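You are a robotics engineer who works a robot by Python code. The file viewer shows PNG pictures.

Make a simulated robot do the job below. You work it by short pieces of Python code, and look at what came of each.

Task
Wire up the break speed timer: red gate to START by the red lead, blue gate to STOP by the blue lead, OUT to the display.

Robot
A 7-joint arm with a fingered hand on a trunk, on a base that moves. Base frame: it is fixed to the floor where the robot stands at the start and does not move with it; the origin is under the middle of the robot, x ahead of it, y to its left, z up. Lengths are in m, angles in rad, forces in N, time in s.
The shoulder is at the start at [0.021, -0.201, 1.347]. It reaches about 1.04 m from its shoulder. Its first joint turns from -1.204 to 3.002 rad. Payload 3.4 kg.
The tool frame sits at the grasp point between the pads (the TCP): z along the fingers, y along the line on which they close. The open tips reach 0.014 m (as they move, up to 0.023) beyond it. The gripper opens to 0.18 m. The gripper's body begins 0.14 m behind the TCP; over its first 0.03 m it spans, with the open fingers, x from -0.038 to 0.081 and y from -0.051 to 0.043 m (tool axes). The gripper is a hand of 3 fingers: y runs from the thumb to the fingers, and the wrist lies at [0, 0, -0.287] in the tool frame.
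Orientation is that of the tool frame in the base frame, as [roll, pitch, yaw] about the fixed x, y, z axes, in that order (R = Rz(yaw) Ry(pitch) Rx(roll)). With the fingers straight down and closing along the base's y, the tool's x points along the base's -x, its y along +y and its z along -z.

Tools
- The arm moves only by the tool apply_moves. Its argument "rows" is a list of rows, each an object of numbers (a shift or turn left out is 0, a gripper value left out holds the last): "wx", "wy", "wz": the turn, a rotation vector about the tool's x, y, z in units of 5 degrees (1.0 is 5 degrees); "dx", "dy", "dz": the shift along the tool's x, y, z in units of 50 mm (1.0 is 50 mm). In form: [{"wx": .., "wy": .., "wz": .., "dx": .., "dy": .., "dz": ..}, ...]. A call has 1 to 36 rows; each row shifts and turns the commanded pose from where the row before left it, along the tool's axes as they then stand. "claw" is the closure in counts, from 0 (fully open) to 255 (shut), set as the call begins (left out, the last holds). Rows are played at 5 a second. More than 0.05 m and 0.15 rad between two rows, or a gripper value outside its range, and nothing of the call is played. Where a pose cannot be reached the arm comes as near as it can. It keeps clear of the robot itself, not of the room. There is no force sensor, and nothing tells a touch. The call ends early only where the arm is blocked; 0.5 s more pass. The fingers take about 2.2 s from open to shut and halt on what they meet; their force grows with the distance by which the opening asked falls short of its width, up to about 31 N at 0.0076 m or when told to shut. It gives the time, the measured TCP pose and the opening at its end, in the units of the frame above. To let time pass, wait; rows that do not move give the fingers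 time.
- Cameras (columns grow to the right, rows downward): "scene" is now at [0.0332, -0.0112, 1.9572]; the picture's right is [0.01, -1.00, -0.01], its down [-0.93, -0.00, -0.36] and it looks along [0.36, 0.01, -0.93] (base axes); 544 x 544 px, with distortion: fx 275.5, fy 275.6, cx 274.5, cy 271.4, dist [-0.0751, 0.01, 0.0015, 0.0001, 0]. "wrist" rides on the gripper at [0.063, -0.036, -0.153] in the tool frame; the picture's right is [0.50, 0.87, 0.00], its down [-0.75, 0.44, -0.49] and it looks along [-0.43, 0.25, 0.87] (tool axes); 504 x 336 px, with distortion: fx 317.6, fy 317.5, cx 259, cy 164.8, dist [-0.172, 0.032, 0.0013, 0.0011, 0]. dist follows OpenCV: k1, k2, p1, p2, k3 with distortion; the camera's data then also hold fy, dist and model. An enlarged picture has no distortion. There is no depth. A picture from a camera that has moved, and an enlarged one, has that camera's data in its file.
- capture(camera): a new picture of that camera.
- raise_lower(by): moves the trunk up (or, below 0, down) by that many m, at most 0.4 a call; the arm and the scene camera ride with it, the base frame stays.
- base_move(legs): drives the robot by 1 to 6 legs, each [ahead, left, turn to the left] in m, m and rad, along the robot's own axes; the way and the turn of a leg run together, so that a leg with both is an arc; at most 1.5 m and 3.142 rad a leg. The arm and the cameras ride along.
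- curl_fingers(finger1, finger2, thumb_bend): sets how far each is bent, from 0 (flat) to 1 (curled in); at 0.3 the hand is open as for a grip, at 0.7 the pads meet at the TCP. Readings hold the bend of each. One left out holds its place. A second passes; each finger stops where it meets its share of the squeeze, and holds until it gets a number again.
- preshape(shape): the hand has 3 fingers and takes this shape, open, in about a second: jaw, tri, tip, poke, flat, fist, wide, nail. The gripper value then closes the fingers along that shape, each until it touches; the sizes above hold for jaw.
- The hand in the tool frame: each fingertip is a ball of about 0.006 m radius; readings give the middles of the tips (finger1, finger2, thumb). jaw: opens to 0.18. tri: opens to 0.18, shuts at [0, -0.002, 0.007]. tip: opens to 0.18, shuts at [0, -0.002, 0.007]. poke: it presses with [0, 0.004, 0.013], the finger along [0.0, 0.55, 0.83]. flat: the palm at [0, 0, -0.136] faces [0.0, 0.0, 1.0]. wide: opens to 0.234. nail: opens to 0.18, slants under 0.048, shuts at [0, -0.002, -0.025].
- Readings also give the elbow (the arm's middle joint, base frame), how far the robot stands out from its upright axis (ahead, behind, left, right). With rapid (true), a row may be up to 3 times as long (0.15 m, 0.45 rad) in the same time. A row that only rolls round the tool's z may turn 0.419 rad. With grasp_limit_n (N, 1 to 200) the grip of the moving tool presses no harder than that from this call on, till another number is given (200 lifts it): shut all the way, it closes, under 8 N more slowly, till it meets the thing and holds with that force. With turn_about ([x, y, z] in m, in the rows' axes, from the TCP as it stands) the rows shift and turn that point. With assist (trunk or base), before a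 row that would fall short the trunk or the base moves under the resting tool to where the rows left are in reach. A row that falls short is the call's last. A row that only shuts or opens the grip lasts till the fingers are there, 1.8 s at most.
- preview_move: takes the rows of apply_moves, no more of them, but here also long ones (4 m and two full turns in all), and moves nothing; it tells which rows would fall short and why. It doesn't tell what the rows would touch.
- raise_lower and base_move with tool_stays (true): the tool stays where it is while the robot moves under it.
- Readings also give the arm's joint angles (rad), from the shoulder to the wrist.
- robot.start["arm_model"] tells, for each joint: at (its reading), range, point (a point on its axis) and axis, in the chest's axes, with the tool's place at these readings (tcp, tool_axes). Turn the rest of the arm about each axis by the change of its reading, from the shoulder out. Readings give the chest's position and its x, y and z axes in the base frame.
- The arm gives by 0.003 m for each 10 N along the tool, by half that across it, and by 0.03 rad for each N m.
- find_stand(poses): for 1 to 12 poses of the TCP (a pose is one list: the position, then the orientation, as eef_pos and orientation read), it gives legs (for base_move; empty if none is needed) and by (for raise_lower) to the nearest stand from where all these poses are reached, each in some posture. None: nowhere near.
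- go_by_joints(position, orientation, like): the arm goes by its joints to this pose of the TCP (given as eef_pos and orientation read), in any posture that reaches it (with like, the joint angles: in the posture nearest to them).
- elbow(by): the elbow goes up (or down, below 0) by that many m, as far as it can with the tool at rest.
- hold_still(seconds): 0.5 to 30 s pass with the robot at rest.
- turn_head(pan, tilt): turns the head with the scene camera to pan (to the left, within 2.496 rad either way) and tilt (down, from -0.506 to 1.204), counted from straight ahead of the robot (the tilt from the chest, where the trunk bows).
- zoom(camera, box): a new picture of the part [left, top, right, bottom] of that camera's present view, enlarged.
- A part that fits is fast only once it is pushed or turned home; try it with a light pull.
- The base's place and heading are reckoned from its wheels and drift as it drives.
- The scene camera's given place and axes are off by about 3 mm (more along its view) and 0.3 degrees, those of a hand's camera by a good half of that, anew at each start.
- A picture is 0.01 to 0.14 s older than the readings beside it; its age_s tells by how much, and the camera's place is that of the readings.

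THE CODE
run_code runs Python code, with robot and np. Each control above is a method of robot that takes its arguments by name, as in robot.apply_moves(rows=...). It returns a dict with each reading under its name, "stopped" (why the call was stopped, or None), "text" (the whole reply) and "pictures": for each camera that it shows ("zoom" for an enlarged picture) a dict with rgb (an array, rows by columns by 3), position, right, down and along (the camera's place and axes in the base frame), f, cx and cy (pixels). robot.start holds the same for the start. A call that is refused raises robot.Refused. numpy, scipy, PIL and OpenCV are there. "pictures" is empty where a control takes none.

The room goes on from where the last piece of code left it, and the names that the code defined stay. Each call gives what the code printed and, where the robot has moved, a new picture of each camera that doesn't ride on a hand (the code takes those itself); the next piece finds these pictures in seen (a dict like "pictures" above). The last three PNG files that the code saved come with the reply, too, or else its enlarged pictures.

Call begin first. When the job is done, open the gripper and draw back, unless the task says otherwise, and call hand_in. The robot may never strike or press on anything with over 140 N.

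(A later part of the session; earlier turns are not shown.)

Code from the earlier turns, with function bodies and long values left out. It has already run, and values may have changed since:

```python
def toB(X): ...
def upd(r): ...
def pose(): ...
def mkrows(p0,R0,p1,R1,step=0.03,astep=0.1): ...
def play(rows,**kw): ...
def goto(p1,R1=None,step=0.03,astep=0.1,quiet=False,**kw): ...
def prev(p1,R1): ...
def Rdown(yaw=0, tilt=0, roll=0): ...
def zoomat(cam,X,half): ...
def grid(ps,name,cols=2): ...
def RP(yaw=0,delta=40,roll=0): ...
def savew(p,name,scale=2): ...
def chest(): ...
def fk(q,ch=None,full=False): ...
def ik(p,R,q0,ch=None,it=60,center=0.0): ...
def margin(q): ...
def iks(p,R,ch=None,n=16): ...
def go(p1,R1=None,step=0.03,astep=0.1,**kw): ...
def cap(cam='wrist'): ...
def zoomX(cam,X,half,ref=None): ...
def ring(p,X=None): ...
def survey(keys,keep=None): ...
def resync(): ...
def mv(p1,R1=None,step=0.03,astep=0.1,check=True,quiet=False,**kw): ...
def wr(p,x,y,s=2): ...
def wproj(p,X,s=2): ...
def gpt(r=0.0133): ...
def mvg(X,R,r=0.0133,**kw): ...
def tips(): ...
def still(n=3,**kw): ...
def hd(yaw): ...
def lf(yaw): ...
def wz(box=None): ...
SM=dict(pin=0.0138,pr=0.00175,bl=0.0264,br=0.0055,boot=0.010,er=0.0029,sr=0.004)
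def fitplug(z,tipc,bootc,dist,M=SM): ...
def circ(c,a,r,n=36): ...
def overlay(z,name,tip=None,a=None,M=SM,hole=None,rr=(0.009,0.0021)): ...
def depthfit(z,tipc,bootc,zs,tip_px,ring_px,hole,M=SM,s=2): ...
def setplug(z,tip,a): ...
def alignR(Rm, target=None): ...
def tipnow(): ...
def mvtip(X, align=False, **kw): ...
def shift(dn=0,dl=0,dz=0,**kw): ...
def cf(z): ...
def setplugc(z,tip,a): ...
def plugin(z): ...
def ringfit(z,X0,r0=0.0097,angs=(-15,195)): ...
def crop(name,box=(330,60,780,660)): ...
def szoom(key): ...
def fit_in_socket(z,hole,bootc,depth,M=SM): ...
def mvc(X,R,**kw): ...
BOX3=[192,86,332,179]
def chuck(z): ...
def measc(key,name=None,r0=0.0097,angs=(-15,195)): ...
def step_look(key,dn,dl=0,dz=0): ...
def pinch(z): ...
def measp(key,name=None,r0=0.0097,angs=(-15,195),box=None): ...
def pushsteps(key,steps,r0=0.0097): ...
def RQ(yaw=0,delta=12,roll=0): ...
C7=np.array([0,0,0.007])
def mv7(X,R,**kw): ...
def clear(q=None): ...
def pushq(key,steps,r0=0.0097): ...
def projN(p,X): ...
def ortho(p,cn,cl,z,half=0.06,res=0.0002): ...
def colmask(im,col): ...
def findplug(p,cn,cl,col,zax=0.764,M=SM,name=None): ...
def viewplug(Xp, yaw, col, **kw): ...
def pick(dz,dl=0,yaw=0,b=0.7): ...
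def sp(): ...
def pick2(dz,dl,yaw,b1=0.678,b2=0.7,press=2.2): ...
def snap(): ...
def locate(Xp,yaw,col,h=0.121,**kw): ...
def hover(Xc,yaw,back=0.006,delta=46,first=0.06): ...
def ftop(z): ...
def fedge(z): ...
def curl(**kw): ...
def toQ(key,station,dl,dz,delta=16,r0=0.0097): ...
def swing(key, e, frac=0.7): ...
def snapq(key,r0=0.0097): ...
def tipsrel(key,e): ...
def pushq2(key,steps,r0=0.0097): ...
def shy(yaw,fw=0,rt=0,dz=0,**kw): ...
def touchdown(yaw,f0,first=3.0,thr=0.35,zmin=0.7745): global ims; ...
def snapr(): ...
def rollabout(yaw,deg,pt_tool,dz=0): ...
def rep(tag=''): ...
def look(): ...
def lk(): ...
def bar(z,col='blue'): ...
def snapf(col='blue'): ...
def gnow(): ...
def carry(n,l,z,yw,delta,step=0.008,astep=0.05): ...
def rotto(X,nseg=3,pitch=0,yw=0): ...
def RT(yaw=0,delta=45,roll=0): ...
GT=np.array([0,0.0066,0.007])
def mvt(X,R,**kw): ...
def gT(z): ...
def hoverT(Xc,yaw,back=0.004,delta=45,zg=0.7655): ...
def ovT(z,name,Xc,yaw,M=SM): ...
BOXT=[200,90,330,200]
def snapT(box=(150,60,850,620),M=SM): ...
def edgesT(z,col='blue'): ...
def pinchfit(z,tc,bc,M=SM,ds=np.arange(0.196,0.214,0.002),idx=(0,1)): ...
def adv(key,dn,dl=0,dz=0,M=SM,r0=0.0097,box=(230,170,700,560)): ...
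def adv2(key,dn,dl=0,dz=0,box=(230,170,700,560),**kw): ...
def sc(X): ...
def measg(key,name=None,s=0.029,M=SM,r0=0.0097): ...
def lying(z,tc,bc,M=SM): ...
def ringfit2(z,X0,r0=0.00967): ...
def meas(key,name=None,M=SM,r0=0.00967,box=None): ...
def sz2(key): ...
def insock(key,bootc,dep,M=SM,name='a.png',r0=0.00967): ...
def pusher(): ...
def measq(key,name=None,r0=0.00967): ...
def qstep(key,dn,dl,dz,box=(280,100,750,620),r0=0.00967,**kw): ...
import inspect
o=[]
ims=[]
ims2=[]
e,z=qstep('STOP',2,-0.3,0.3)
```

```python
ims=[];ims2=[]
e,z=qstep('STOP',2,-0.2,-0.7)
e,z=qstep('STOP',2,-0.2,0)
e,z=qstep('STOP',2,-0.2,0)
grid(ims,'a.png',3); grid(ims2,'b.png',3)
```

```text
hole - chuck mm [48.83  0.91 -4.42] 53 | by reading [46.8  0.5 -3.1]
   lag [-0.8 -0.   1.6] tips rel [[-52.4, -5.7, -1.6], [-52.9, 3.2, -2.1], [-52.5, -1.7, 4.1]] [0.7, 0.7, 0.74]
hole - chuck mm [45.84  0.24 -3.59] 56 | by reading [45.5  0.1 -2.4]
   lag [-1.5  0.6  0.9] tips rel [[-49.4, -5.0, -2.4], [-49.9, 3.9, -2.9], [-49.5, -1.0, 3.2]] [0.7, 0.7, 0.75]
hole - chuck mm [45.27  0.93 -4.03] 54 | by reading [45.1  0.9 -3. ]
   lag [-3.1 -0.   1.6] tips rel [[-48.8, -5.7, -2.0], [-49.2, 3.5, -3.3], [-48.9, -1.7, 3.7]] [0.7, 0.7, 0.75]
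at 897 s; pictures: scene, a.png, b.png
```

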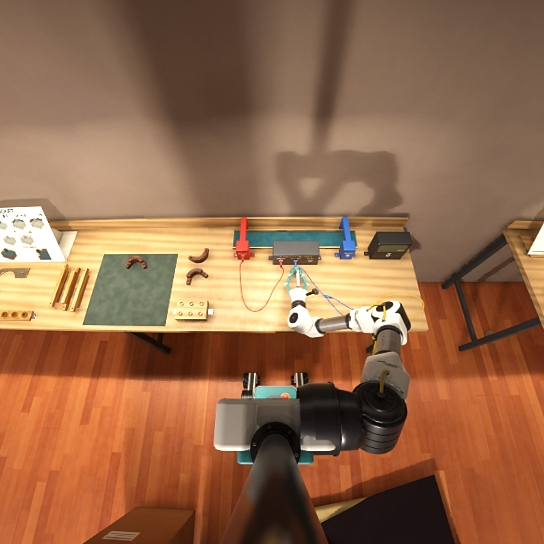

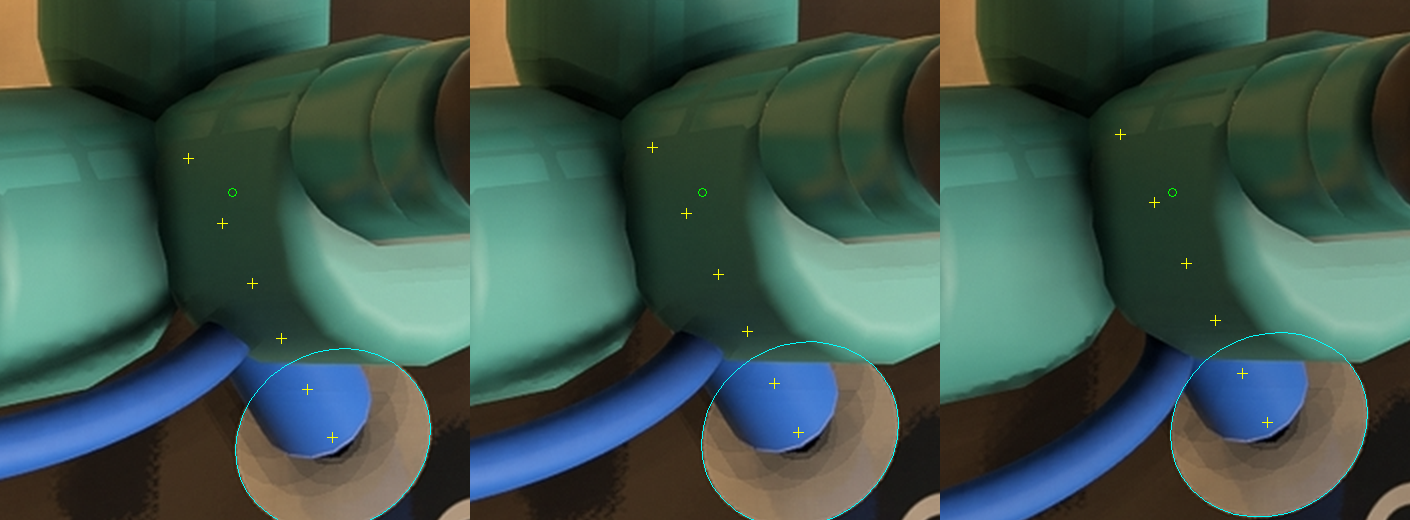

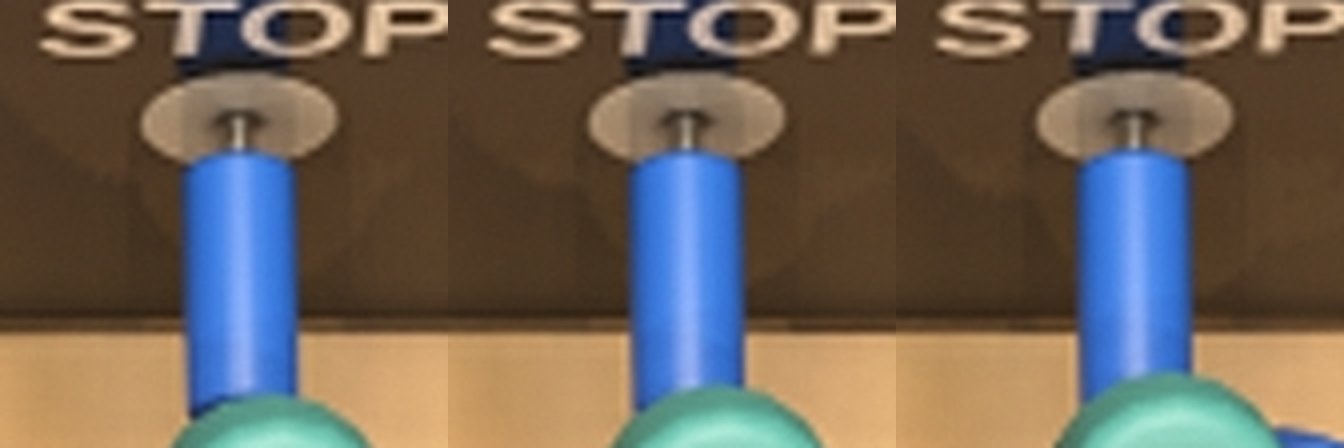

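```python
ims=[];ims2=[]; o=[sz2('STOP')]
e,z=qstep('STOP',-5,0.5,-0.5); o.append(sz2('STOP'))
e,z=qstep('STOP',-5,0.5,-1); o.append(sz2('STOP'))
grid(ims,'a.png',3); grid(o,'b.png',3)
```

```text
hole - chuck mm [47.83  0.33 -3.57] 62 | by reading [47.4  0.5 -2.4]
   lag [-0.4 -0.1  1.4] tips rel [[-51.4, -5.1, -2.5], [-51.8, 4.1, -3.8], [-51.5, -1.1, 3.2]] [0.7, 0.7, 0.75]
hole - chuck mm [53.19  0.5  -3.16] 47 | by reading [51.4  0.2 -2.1]
   lag [ 0.5 -0.3  2.1] tips rel [[-56.7, -5.3, -2.9], [-57.1, 3.9, -4.2], [-56.9, -1.3, 2.8]] [0.7, 0.7, 0.75]
at 899 s; pictures: scene, a.png, b.png
```

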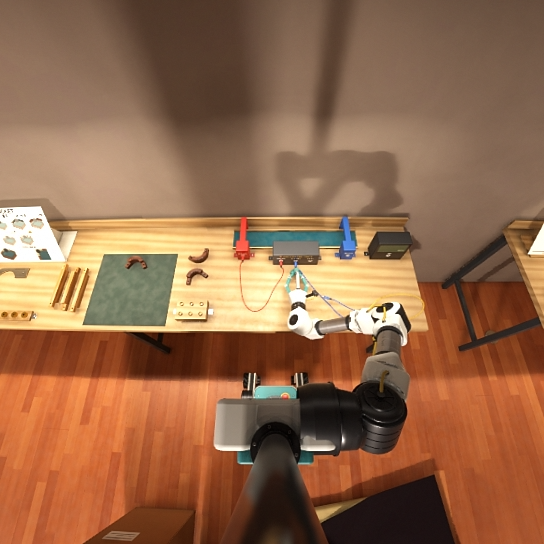

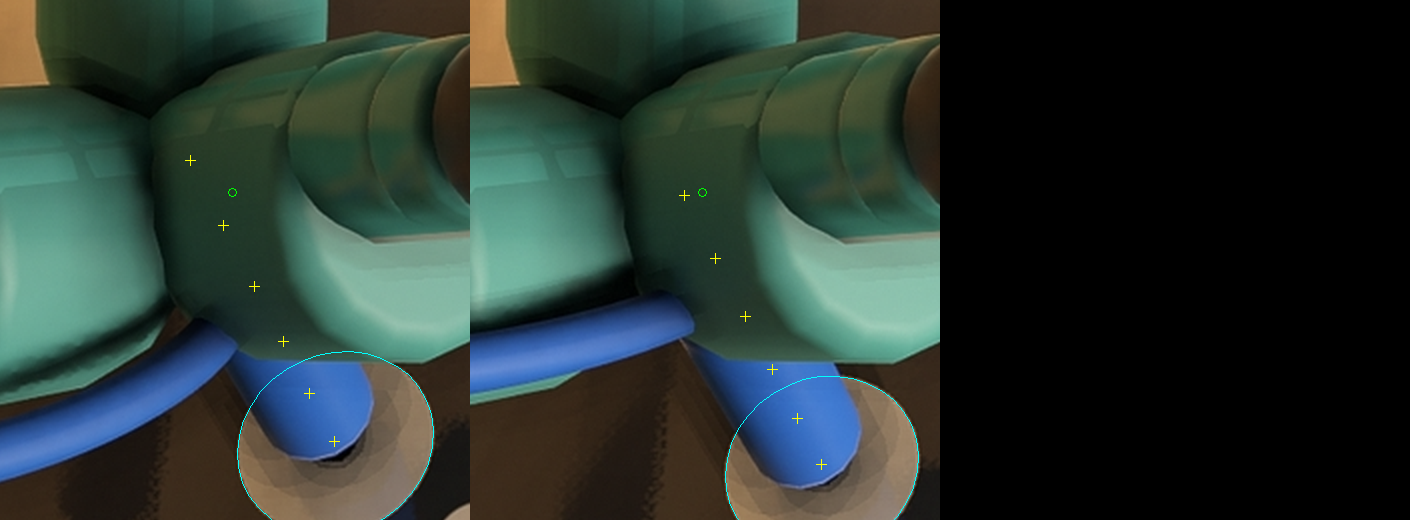

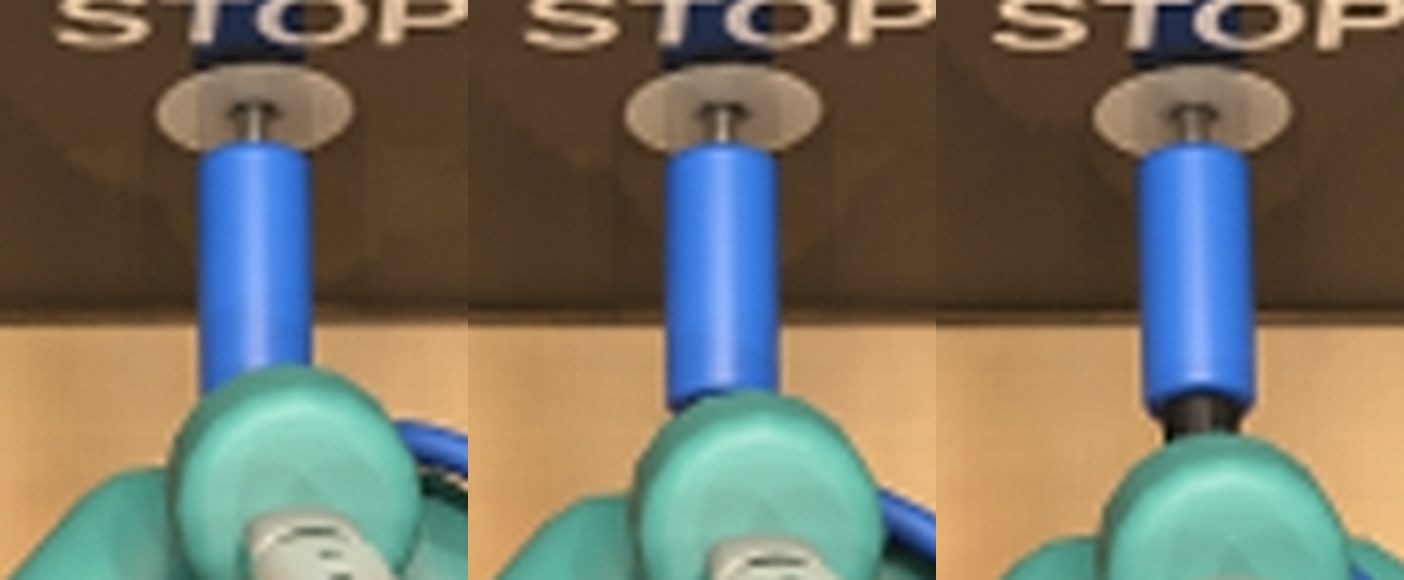

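```python
ims=[];ims2=[]
e,z=qstep('STOP',0,1.3,-2.5)
t=tipsrel('STOP',e)[2]
e,z=qstep('STOP',2.5,0.2-t[1],np.clip(0.0-t[2],-1.5,1.5))
e,z=qstep('STOP',2,0,0)
e,z=qstep('STOP',2,0,0)
grid(ims,'a.png',4); grid(ims2,'b.png',4)
```

```text
hole - chuck mm [52.07 -0.75 -0.5 ] 46 | by reading [52.8 -2.3  1.5]
   lag [-0.8  0.9  1. ] tips rel [[-55.6, -4.0, -5.5], [-56.0, 5.2, -6.9], [-55.7, -0.0, 0.2]] [0.7, 0.7, 0.75]
hole - chuck mm [49.89 -1.22  0.57] 47 | by reading [50.9 -1.9  1. ]
   lag [-1.4  0.3  1.7] tips rel [[-53.4, -3.6, -6.6], [-53.8, 5.6, -7.9], [-53.6, 0.4, -0.9]] [0.7, 0.7, 0.75]
hole - chuck mm [48.08 -1.14  0.61] 48 | by reading [46.3 -1.3  2.2]
   lag [ 1.1 -0.3  0.5] tips rel [[-51.6, -3.6, -6.6], [-52.0, 5.6, -8.0], [-51.7, 0.4, -0.9]] [0.7, 0.7, 0.75]
hole - chuck mm [47.37 -0.25  0.69] 56 | by reading [46.3 -1.3  3.2]
   lag [-0.8 -0.3 -0.5] tips rel [[-50.9, -4.5, -6.7], [-51.3, 4.7, -8.0], [-51.0, -0.5, -1.0]] [0.7, 0.7, 0.75]
at 901 s; pictures: scene, a.png, b.png
```

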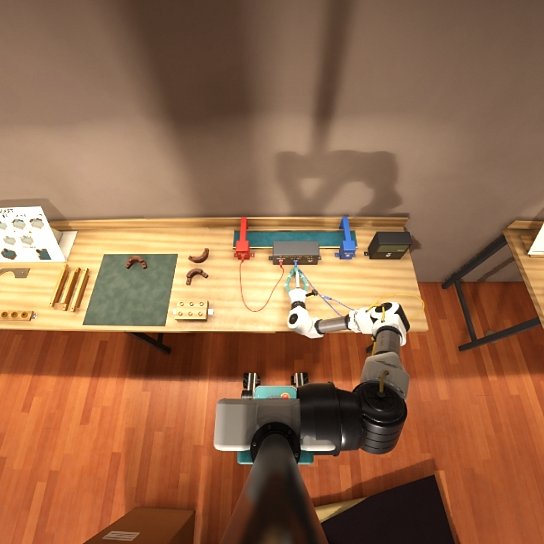

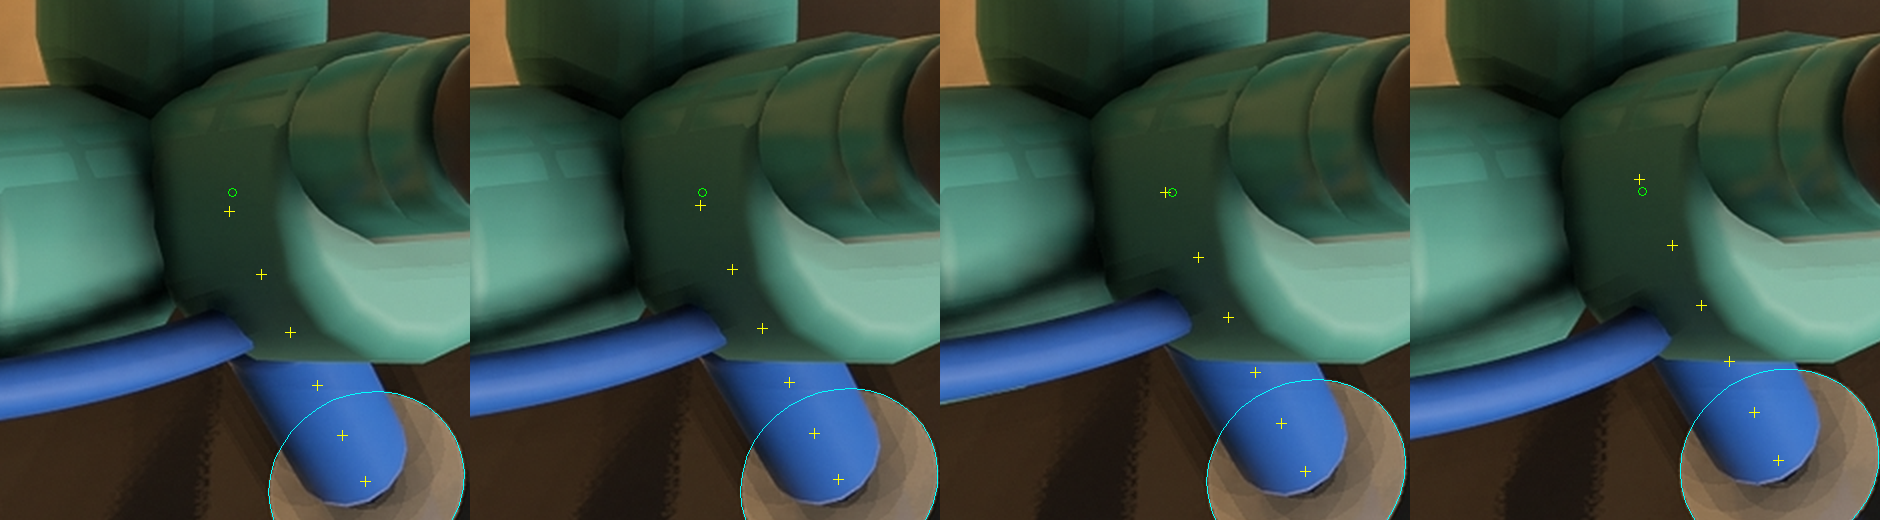

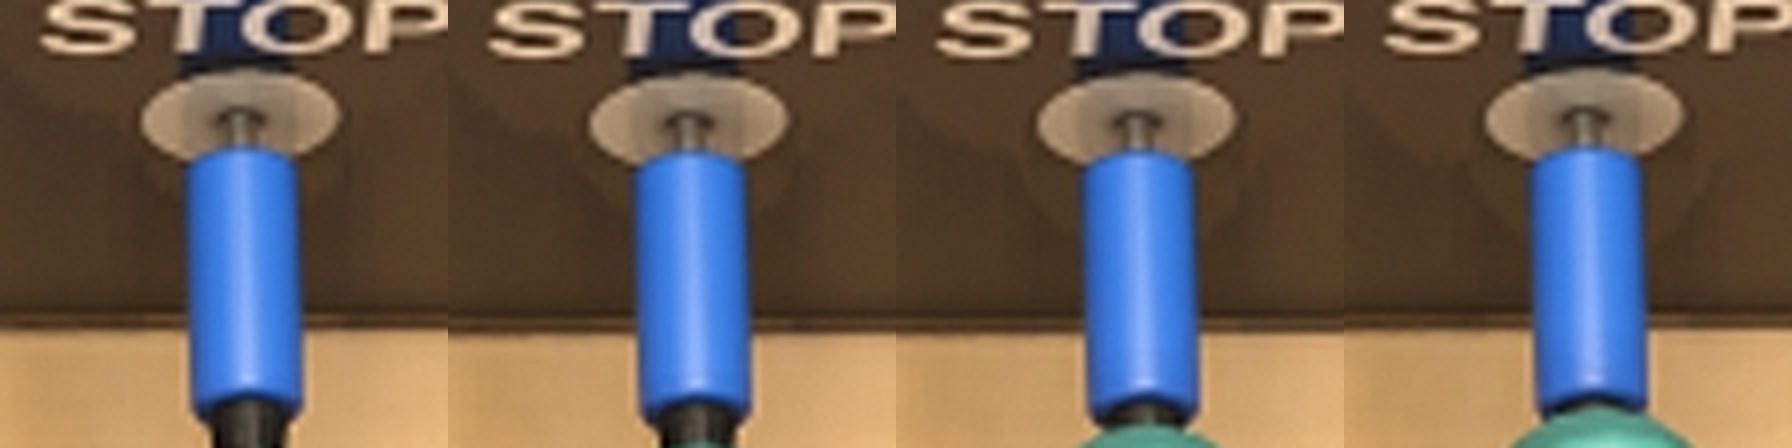

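```python
ims=[];ims2=[]
e,z=qstep('STOP',2,0,0.3)
e,z=qstep('STOP',2,0,0.3)
e,z=qstep('STOP',2,-0.2,0.3)
grid(ims,'a.png',4); grid(ims2,'b.png',4)
```

```text
hole - chuck mm [45.02 -0.36  0.45] 67 | by reading [44.8 -0.8  1.5]
   lag [-1.3 -0.8  1. ] tips rel [[-48.6, -4.4, -6.5], [-49.0, 4.8, -7.8], [-49.8, 0.6, -1.7]] [0.7, 0.7, 0.75]
hole - chuck mm [44.68 -0.43  0.58] 66 | by reading [44.5 -0.9  1.6]
   lag [-3.  -0.7  0.6] tips rel [[-48.6, -4.6, -6.9], [-48.6, 4.9, -7.9], [-49.5, 0.7, -1.8]] [0.7, 0.7, 0.75]
hole - chuck mm [44.07 -0.65  0.38] 69 | by reading [43.7 -1.2  2.8]
   lag [-4.2 -0.3 -0.9] tips rel [[-48.0, -4.4, -6.7], [-48.0, 5.1, -7.7], [-49.7, 0.2, -0.9]] [0.7, 0.7, 0.76]
at 903 s; pictures: scene, a.png, b.png
```

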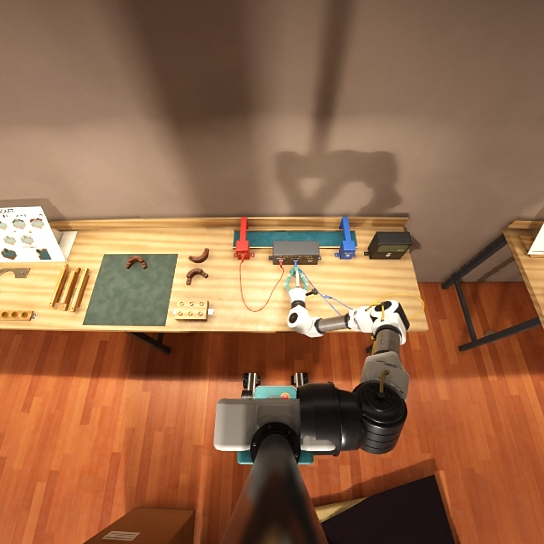

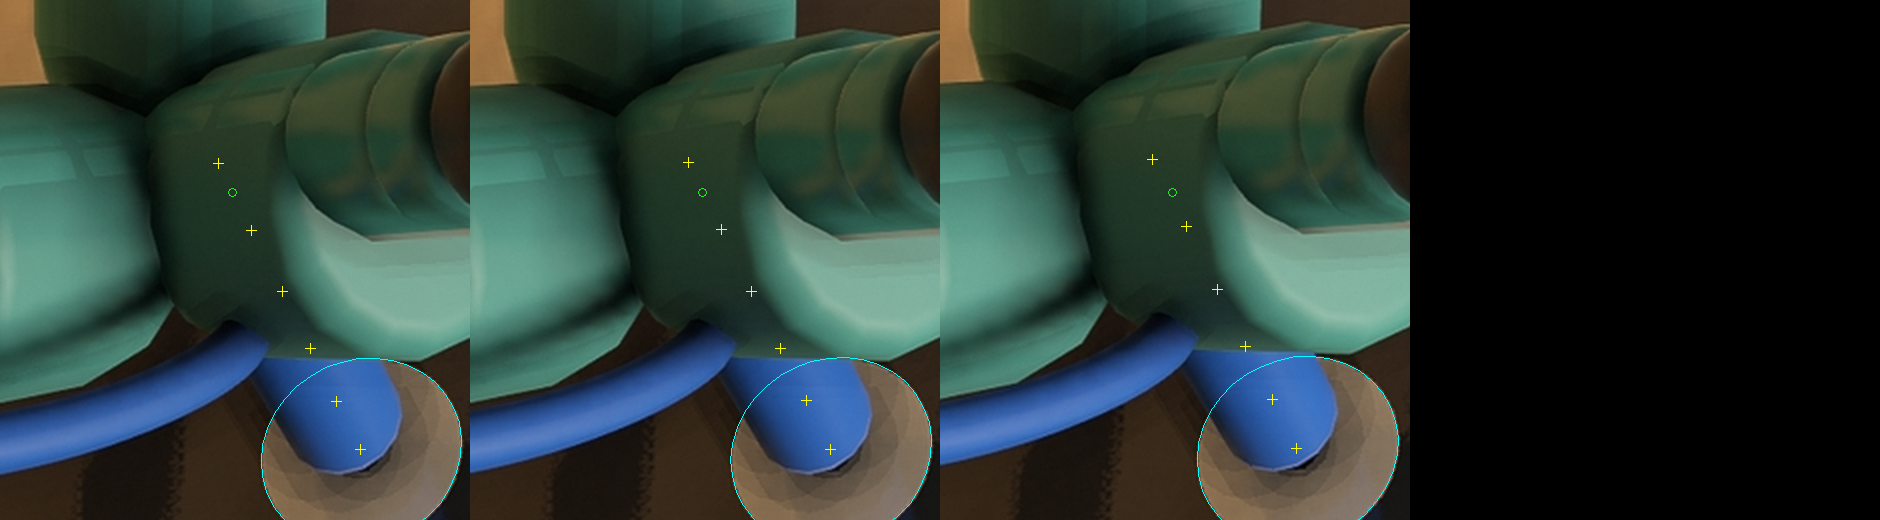

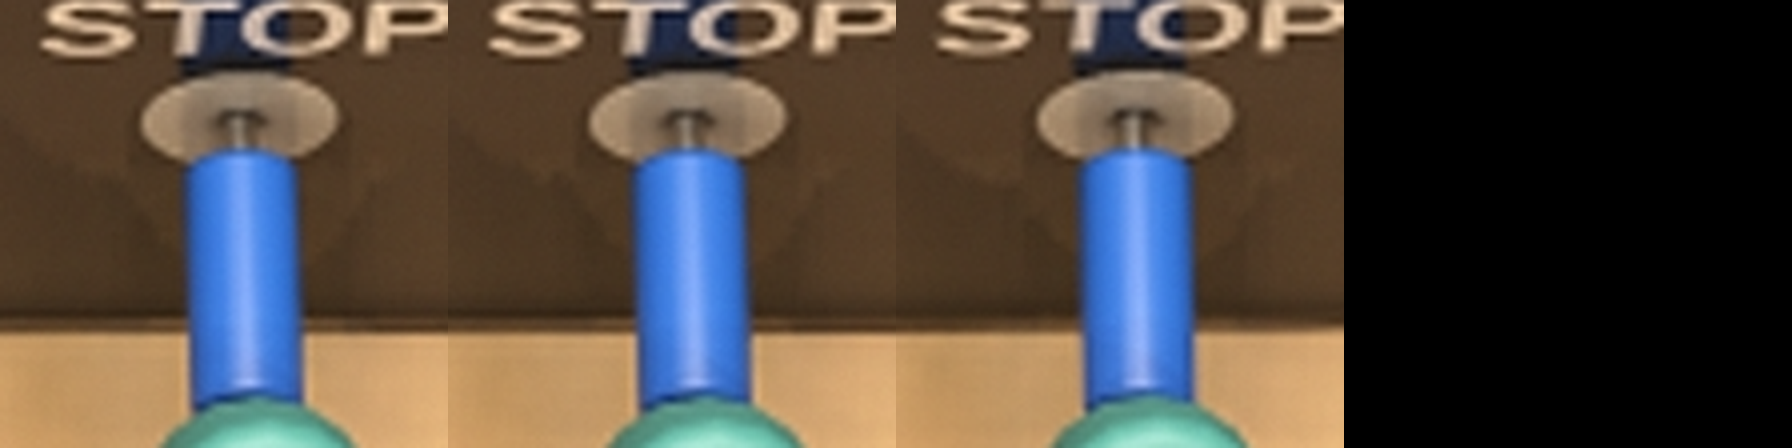

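```python
ims=[];ims2=[]
e,z=qstep('STOP',2,-0.3,1.0)
e,z=qstep('STOP',2,-0.3,1.0)
grid(ims,'a.png',2); grid(ims2,'b.png',2)
```

```text
hole - chuck mm [43.71 -0.5   0.08] 62 | by reading [43.5 -0.8  1.3]
   lag [-6.  -0.3 -0.4] tips rel [[-47.7, -4.6, -6.4], [-48.4, 5.7, -8.7], [-49.3, 0.0, -0.6]] [0.7, 0.7, 0.76]
hole - chuck mm [41.74 -0.26 -0.56] 62 | by reading [40.9 -1.6  0.3]
   lag [-5.5  0.8 -0.4] tips rel [[-45.9, -5.4, -7.4], [-46.4, 5.4, -8.1], [-47.8, 0.2, -1.4]] [0.69, 0.69, 0.77]
at 904 s; pictures: scene, a.png, b.png
```

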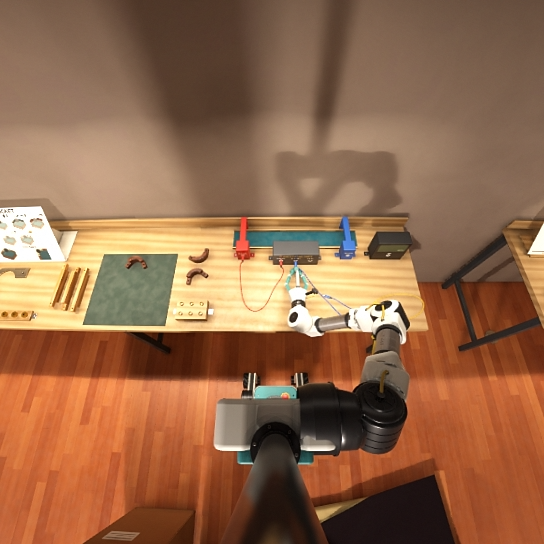

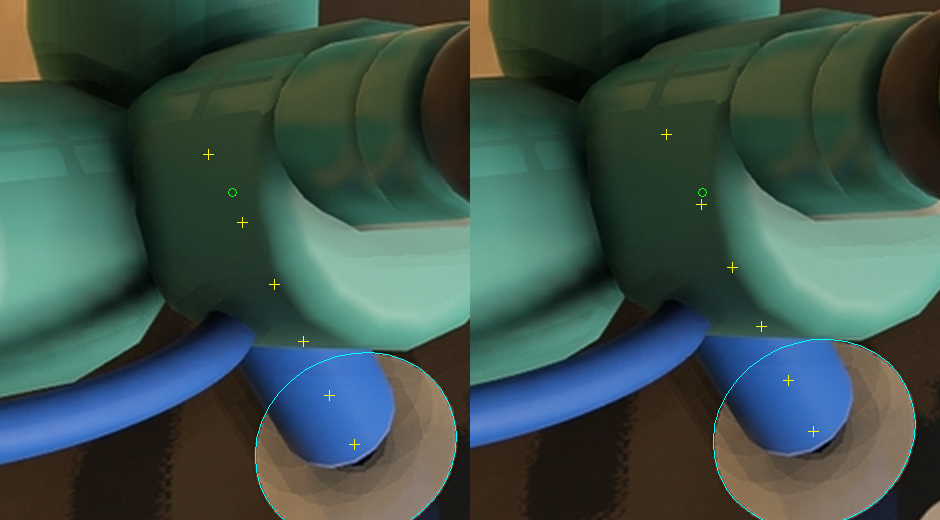

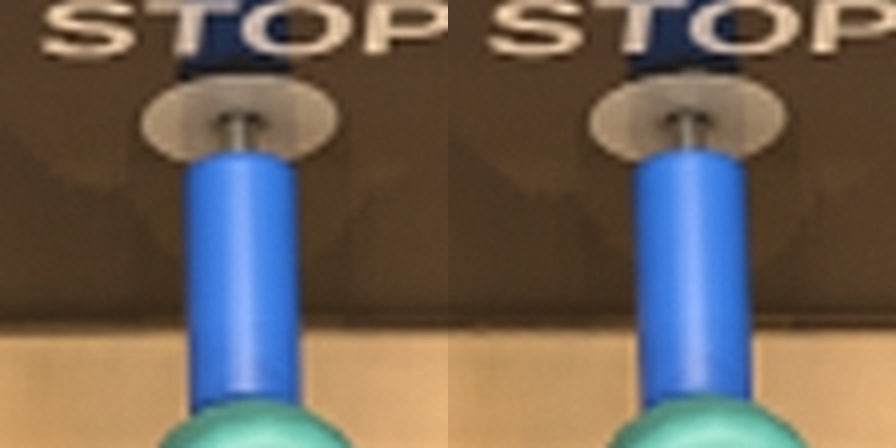

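```python
ims=[];ims2=[]
e,z=qstep('STOP',2,-0.3,1.5)
e,z=qstep('STOP',2,-0.3,1.0)
grid(ims,'a.png',2); grid(ims2,'b.png',2)
```

```text
hole - chuck mm [41.25  0.2  -2.69] 57 | by reading [41.2 -0.  -1.6]
   lag [-7.7 -0.5  0. ] tips rel [[-46.0, -5.3, -6.1], [-46.5, 4.3, -6.2], [-48.8, -0.5, 0.1]] [0.69, 0.69, 0.77]
hole - chuck mm [38.32  0.92 -4.14] 54 | by reading [36.8 -1.3 -2.1]
   lag [-5.4  1.  -0.5] tips rel [[-43.0, -6.0, -4.6], [-43.6, 3.6, -4.8], [-45.8, -1.2, 1.5]] [0.69, 0.69, 0.77]
at 906 s; pictures: scene, a.png, b.png
```

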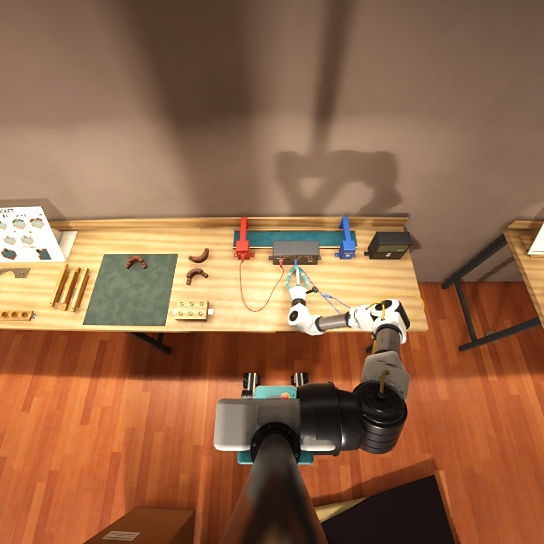

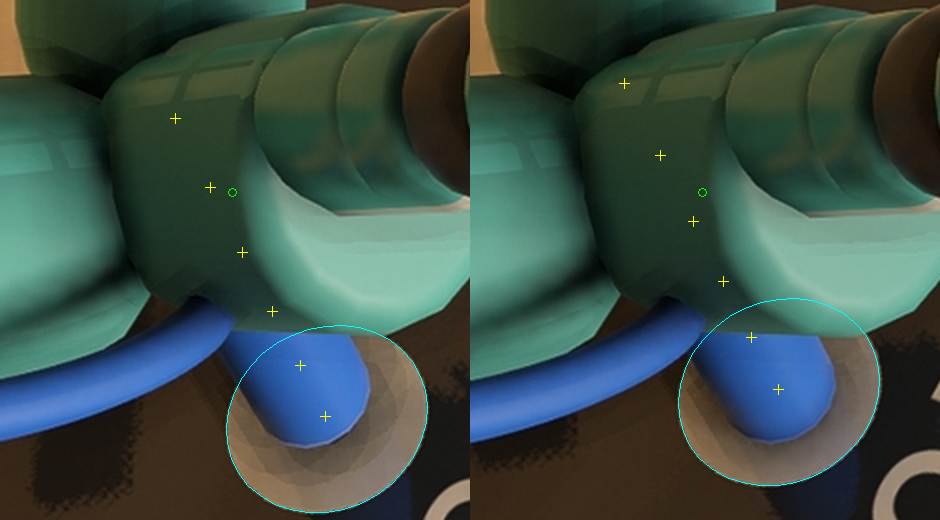

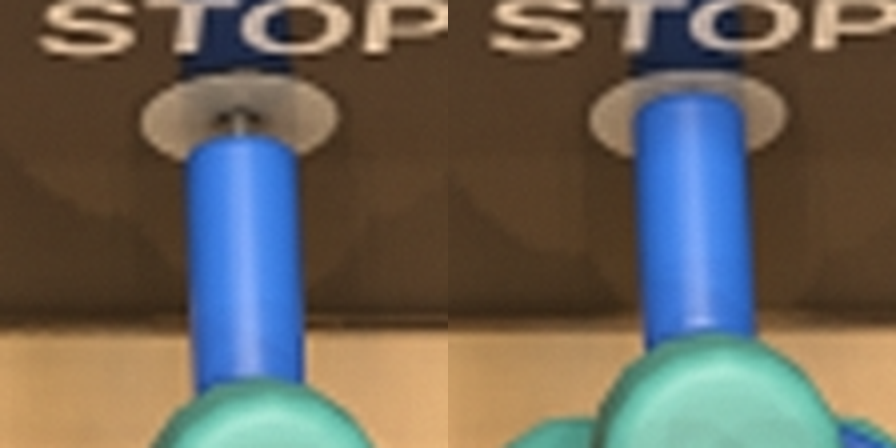

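```python
ims=[];ims2=[]
e,z=qstep('STOP',1.5,0.3,-0.3)
e,z=qstep('STOP',-4,0.5,-1.5)
e,z=qstep('STOP',-6,0.5,-2)
e,z=qstep('STOP',-8,0,-0.5)
grid(ims,'a.png',4); grid(ims2,'b.png',4)
```

```text
hole - chuck mm [36.16 -0.23 -3.9 ] 57 | by reading [35.6  0.4 -3.5]
   lag [-5.6 -0.9  1.2] tips rel [[-40.9, -4.9, -4.9], [-41.4, 4.7, -5.0], [-43.7, -0.1, 1.3]] [0.69, 0.69, 0.77]
hole - chuck mm [37.81 -0.01 -3.7 ] 54 | by reading [37.  -0.3 -2.3]
   lag [-3.1 -0.7  1.5] tips rel [[-42.5, -4.9, -5.1], [-43.1, 4.5, -5.2], [-43.8, 0.6, 1.2]] [0.69, 0.69, 0.76]
hole - chuck mm [39.53 -0.57 -0.59] 56 | by reading [40.  -0.2  1. ]
   lag [-0.  -1.3  0.1] tips rel [[-44.2, -4.3, -8.2], [-43.8, 5.2, -8.7], [-44.1, -0.3, -1.6]] [0.69, 0.69, 0.75]
hole - chuck mm [47.52 -0.81 -0.27] 52 | by reading [48.5 -1.1  1.1]
   lag [-0.5 -0.4  0.5] tips rel [[-52.2, -4.1, -8.5], [-51.8, 5.4, -9.0], [-52.1, -0.1, -1.9]] [0.69, 0.69, 0.75]
at 909 s; pictures: scene, a.png, b.png
```

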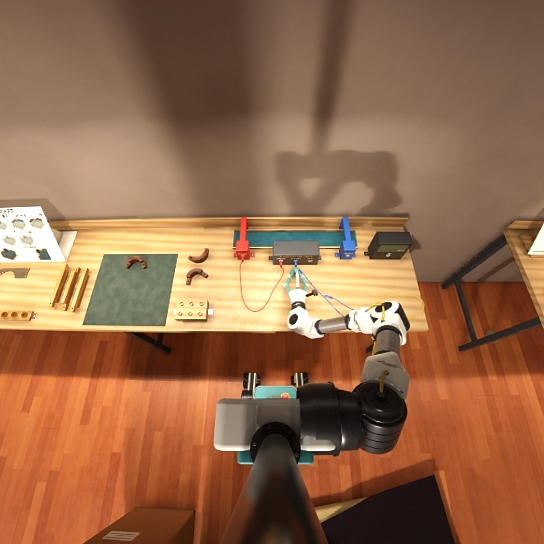

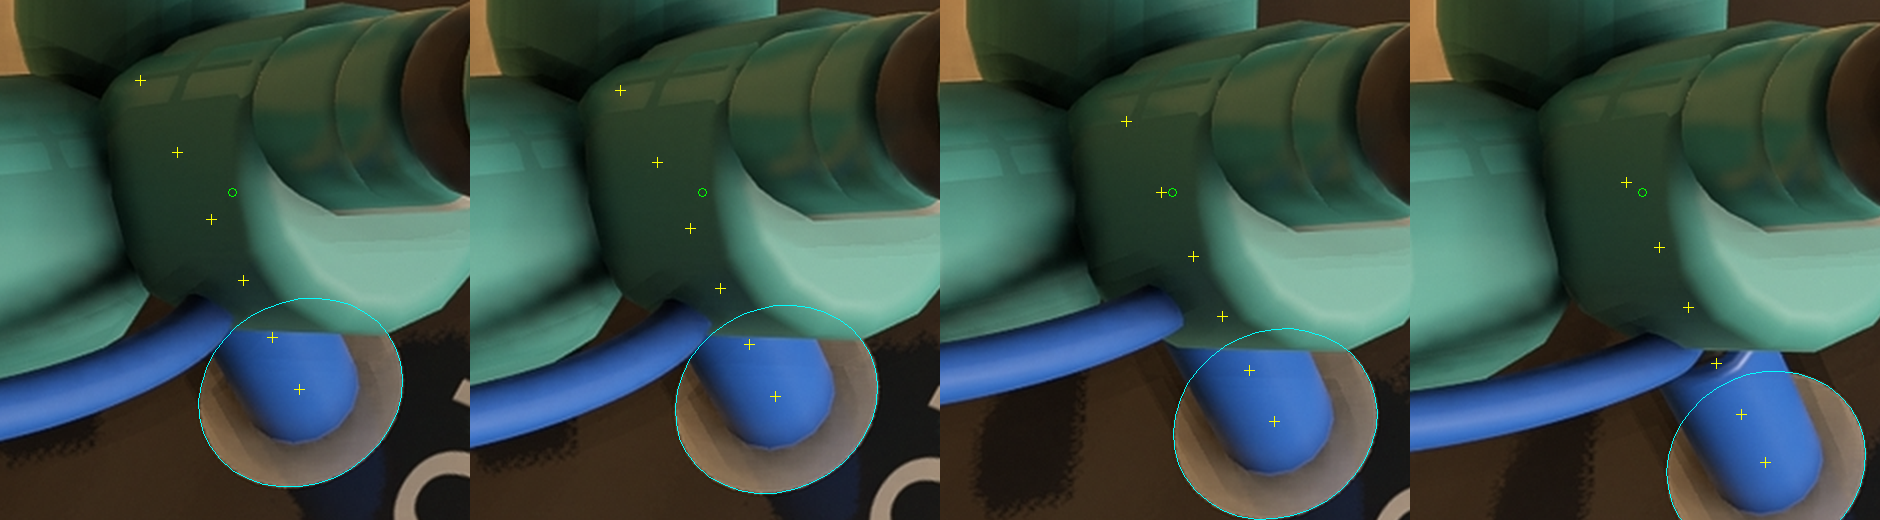

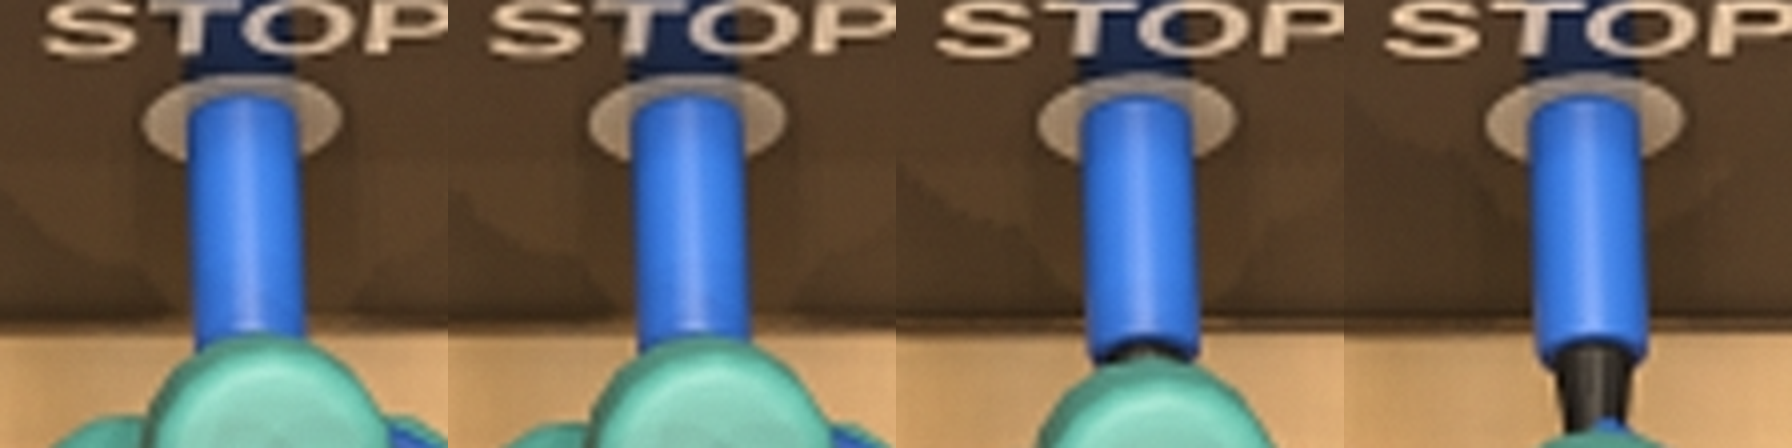

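```python
shift(-8,0,0); shift(-5,0,20,step=0.006); shift(0,0,40,step=0.012)
curl(thumb_bend=0.70); curl(finger1=0.62,finger2=0.62,thumb_bend=0.62); rep()
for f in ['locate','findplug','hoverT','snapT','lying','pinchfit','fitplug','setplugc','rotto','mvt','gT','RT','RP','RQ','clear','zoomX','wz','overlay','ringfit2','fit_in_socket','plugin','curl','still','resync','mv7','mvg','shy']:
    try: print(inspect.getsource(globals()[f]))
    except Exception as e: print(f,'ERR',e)
print(SM,GT,BOXT,BOX3,C7)
grid([szoom('red'),szoom('START'),szoom('STOP')],'b.png',3)
```

```text
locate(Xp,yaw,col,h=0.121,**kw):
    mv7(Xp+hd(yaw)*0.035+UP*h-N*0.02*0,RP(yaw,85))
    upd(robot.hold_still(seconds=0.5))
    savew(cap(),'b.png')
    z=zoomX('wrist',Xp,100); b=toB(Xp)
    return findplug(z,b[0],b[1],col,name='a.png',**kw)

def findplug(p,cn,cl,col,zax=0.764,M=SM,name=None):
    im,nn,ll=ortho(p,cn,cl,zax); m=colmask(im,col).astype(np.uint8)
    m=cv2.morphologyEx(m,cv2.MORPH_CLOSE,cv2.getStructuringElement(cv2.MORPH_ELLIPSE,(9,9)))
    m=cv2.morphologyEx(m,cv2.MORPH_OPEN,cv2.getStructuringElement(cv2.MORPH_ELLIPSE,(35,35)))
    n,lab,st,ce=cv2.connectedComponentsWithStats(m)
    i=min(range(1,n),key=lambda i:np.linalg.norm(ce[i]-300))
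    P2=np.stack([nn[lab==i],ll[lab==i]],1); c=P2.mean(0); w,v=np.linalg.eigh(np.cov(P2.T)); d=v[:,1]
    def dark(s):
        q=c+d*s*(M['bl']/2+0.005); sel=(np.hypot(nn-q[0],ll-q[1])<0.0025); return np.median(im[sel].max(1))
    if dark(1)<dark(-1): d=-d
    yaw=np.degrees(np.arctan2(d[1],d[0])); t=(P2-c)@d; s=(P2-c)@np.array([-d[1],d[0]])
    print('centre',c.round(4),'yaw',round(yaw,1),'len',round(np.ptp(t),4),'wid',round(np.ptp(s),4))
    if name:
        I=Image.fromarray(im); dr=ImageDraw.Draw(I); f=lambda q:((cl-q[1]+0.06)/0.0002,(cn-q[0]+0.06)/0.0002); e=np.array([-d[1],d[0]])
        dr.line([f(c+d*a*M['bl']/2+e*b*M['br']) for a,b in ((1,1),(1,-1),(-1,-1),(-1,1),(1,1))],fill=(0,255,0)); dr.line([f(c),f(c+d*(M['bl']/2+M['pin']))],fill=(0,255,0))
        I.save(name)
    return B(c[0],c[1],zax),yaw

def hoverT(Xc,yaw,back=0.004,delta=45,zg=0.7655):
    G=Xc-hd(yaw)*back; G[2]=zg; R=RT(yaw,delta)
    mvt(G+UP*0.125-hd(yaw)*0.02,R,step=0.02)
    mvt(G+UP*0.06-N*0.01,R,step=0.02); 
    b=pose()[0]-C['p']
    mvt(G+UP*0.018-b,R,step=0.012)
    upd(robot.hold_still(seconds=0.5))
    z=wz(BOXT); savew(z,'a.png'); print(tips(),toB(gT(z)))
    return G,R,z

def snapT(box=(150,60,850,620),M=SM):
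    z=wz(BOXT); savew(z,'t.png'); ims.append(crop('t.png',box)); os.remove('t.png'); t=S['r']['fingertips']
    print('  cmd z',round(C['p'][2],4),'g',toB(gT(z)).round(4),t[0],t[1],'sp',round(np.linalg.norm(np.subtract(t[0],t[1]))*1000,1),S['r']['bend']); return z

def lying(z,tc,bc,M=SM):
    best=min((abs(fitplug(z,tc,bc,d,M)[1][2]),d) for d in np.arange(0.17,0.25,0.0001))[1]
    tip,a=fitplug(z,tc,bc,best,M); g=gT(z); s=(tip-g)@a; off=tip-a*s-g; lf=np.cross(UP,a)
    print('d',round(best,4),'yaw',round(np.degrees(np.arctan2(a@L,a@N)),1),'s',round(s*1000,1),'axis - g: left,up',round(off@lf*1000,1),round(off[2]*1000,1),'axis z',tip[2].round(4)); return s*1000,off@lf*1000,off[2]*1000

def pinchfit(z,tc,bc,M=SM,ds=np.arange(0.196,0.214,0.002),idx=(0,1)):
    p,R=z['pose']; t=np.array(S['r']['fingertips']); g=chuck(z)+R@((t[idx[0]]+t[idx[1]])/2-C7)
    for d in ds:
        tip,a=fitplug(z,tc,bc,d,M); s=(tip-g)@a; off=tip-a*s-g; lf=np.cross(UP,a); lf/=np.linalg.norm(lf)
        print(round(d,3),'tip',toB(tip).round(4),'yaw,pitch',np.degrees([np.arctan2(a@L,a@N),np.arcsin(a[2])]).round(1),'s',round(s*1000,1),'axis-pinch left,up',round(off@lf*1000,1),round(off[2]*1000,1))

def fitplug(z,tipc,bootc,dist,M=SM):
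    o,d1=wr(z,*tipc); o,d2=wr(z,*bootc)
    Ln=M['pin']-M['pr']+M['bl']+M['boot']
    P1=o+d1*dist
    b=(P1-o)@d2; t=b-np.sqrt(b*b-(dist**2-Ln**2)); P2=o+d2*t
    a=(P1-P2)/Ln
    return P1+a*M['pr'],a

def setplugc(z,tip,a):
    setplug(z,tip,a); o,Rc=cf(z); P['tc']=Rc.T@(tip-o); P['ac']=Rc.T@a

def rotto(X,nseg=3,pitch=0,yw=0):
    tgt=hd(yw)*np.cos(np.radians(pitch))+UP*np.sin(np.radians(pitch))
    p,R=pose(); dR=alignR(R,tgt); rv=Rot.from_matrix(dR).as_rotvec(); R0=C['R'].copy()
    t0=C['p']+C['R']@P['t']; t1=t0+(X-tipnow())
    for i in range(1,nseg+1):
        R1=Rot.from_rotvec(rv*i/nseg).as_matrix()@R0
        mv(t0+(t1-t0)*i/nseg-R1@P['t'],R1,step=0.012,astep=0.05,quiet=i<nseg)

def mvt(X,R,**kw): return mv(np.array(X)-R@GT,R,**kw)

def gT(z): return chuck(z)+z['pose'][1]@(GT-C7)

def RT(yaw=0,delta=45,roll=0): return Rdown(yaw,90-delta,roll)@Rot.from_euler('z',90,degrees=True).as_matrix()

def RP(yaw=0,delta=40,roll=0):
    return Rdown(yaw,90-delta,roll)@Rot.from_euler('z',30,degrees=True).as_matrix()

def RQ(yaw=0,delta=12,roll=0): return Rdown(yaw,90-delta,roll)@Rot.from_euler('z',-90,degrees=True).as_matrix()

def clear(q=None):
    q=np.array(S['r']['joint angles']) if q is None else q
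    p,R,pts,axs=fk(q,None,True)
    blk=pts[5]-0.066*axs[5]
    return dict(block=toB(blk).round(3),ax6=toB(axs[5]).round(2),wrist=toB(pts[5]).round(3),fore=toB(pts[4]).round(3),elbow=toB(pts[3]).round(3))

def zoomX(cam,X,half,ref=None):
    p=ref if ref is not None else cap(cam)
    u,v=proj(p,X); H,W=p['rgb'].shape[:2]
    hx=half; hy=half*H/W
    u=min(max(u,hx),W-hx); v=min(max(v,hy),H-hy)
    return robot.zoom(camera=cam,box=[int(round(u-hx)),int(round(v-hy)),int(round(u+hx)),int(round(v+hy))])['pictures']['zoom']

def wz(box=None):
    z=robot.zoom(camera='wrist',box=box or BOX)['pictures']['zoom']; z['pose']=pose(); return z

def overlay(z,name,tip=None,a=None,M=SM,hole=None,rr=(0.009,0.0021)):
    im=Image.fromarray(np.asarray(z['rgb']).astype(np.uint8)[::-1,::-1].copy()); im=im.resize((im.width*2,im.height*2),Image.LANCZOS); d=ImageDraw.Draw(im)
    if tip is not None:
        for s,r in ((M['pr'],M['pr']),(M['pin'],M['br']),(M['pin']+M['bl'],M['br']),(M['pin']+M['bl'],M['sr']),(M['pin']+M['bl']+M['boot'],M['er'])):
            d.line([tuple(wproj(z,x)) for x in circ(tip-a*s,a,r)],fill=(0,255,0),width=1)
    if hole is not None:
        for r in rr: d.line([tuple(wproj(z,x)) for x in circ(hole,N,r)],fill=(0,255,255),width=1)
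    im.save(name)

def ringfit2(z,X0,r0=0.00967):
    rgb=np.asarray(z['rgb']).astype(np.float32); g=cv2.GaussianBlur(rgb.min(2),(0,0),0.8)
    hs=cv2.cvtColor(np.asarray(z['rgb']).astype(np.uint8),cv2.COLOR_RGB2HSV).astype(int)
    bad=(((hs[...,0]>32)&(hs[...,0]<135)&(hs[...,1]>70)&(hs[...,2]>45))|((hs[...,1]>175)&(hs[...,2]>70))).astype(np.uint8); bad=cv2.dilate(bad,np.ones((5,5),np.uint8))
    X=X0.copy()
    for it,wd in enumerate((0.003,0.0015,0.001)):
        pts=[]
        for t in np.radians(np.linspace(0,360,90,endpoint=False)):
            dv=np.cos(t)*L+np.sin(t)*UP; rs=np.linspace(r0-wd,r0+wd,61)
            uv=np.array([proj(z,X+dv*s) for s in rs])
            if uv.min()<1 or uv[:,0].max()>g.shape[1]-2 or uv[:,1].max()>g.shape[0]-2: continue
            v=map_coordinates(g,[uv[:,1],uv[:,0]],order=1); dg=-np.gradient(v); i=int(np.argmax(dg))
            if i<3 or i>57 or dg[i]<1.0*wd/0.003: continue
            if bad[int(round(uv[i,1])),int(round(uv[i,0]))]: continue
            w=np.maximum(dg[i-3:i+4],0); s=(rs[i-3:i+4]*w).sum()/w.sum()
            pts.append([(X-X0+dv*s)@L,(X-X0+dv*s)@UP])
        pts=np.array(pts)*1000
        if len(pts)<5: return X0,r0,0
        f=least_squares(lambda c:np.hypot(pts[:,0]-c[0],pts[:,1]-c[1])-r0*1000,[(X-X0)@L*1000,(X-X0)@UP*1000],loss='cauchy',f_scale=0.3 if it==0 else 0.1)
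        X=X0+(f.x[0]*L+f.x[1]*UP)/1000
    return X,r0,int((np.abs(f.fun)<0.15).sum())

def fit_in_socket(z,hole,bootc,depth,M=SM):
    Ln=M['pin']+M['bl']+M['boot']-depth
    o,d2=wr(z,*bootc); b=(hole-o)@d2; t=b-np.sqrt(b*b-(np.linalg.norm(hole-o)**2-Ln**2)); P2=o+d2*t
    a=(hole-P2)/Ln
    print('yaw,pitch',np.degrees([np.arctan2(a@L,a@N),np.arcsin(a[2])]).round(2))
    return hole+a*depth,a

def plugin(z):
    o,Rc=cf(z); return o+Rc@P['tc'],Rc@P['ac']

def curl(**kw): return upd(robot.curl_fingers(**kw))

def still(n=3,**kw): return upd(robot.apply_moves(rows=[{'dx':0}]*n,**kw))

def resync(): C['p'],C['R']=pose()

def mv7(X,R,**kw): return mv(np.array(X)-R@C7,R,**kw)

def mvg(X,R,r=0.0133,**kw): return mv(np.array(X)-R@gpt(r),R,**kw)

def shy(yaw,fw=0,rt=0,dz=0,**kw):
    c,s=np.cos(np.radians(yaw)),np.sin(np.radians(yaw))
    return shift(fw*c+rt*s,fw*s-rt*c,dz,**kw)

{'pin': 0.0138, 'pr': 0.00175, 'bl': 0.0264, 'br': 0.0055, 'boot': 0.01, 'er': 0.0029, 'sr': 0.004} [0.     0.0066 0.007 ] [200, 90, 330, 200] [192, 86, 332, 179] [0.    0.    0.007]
at 915 s; pictures: scene, b.png
```

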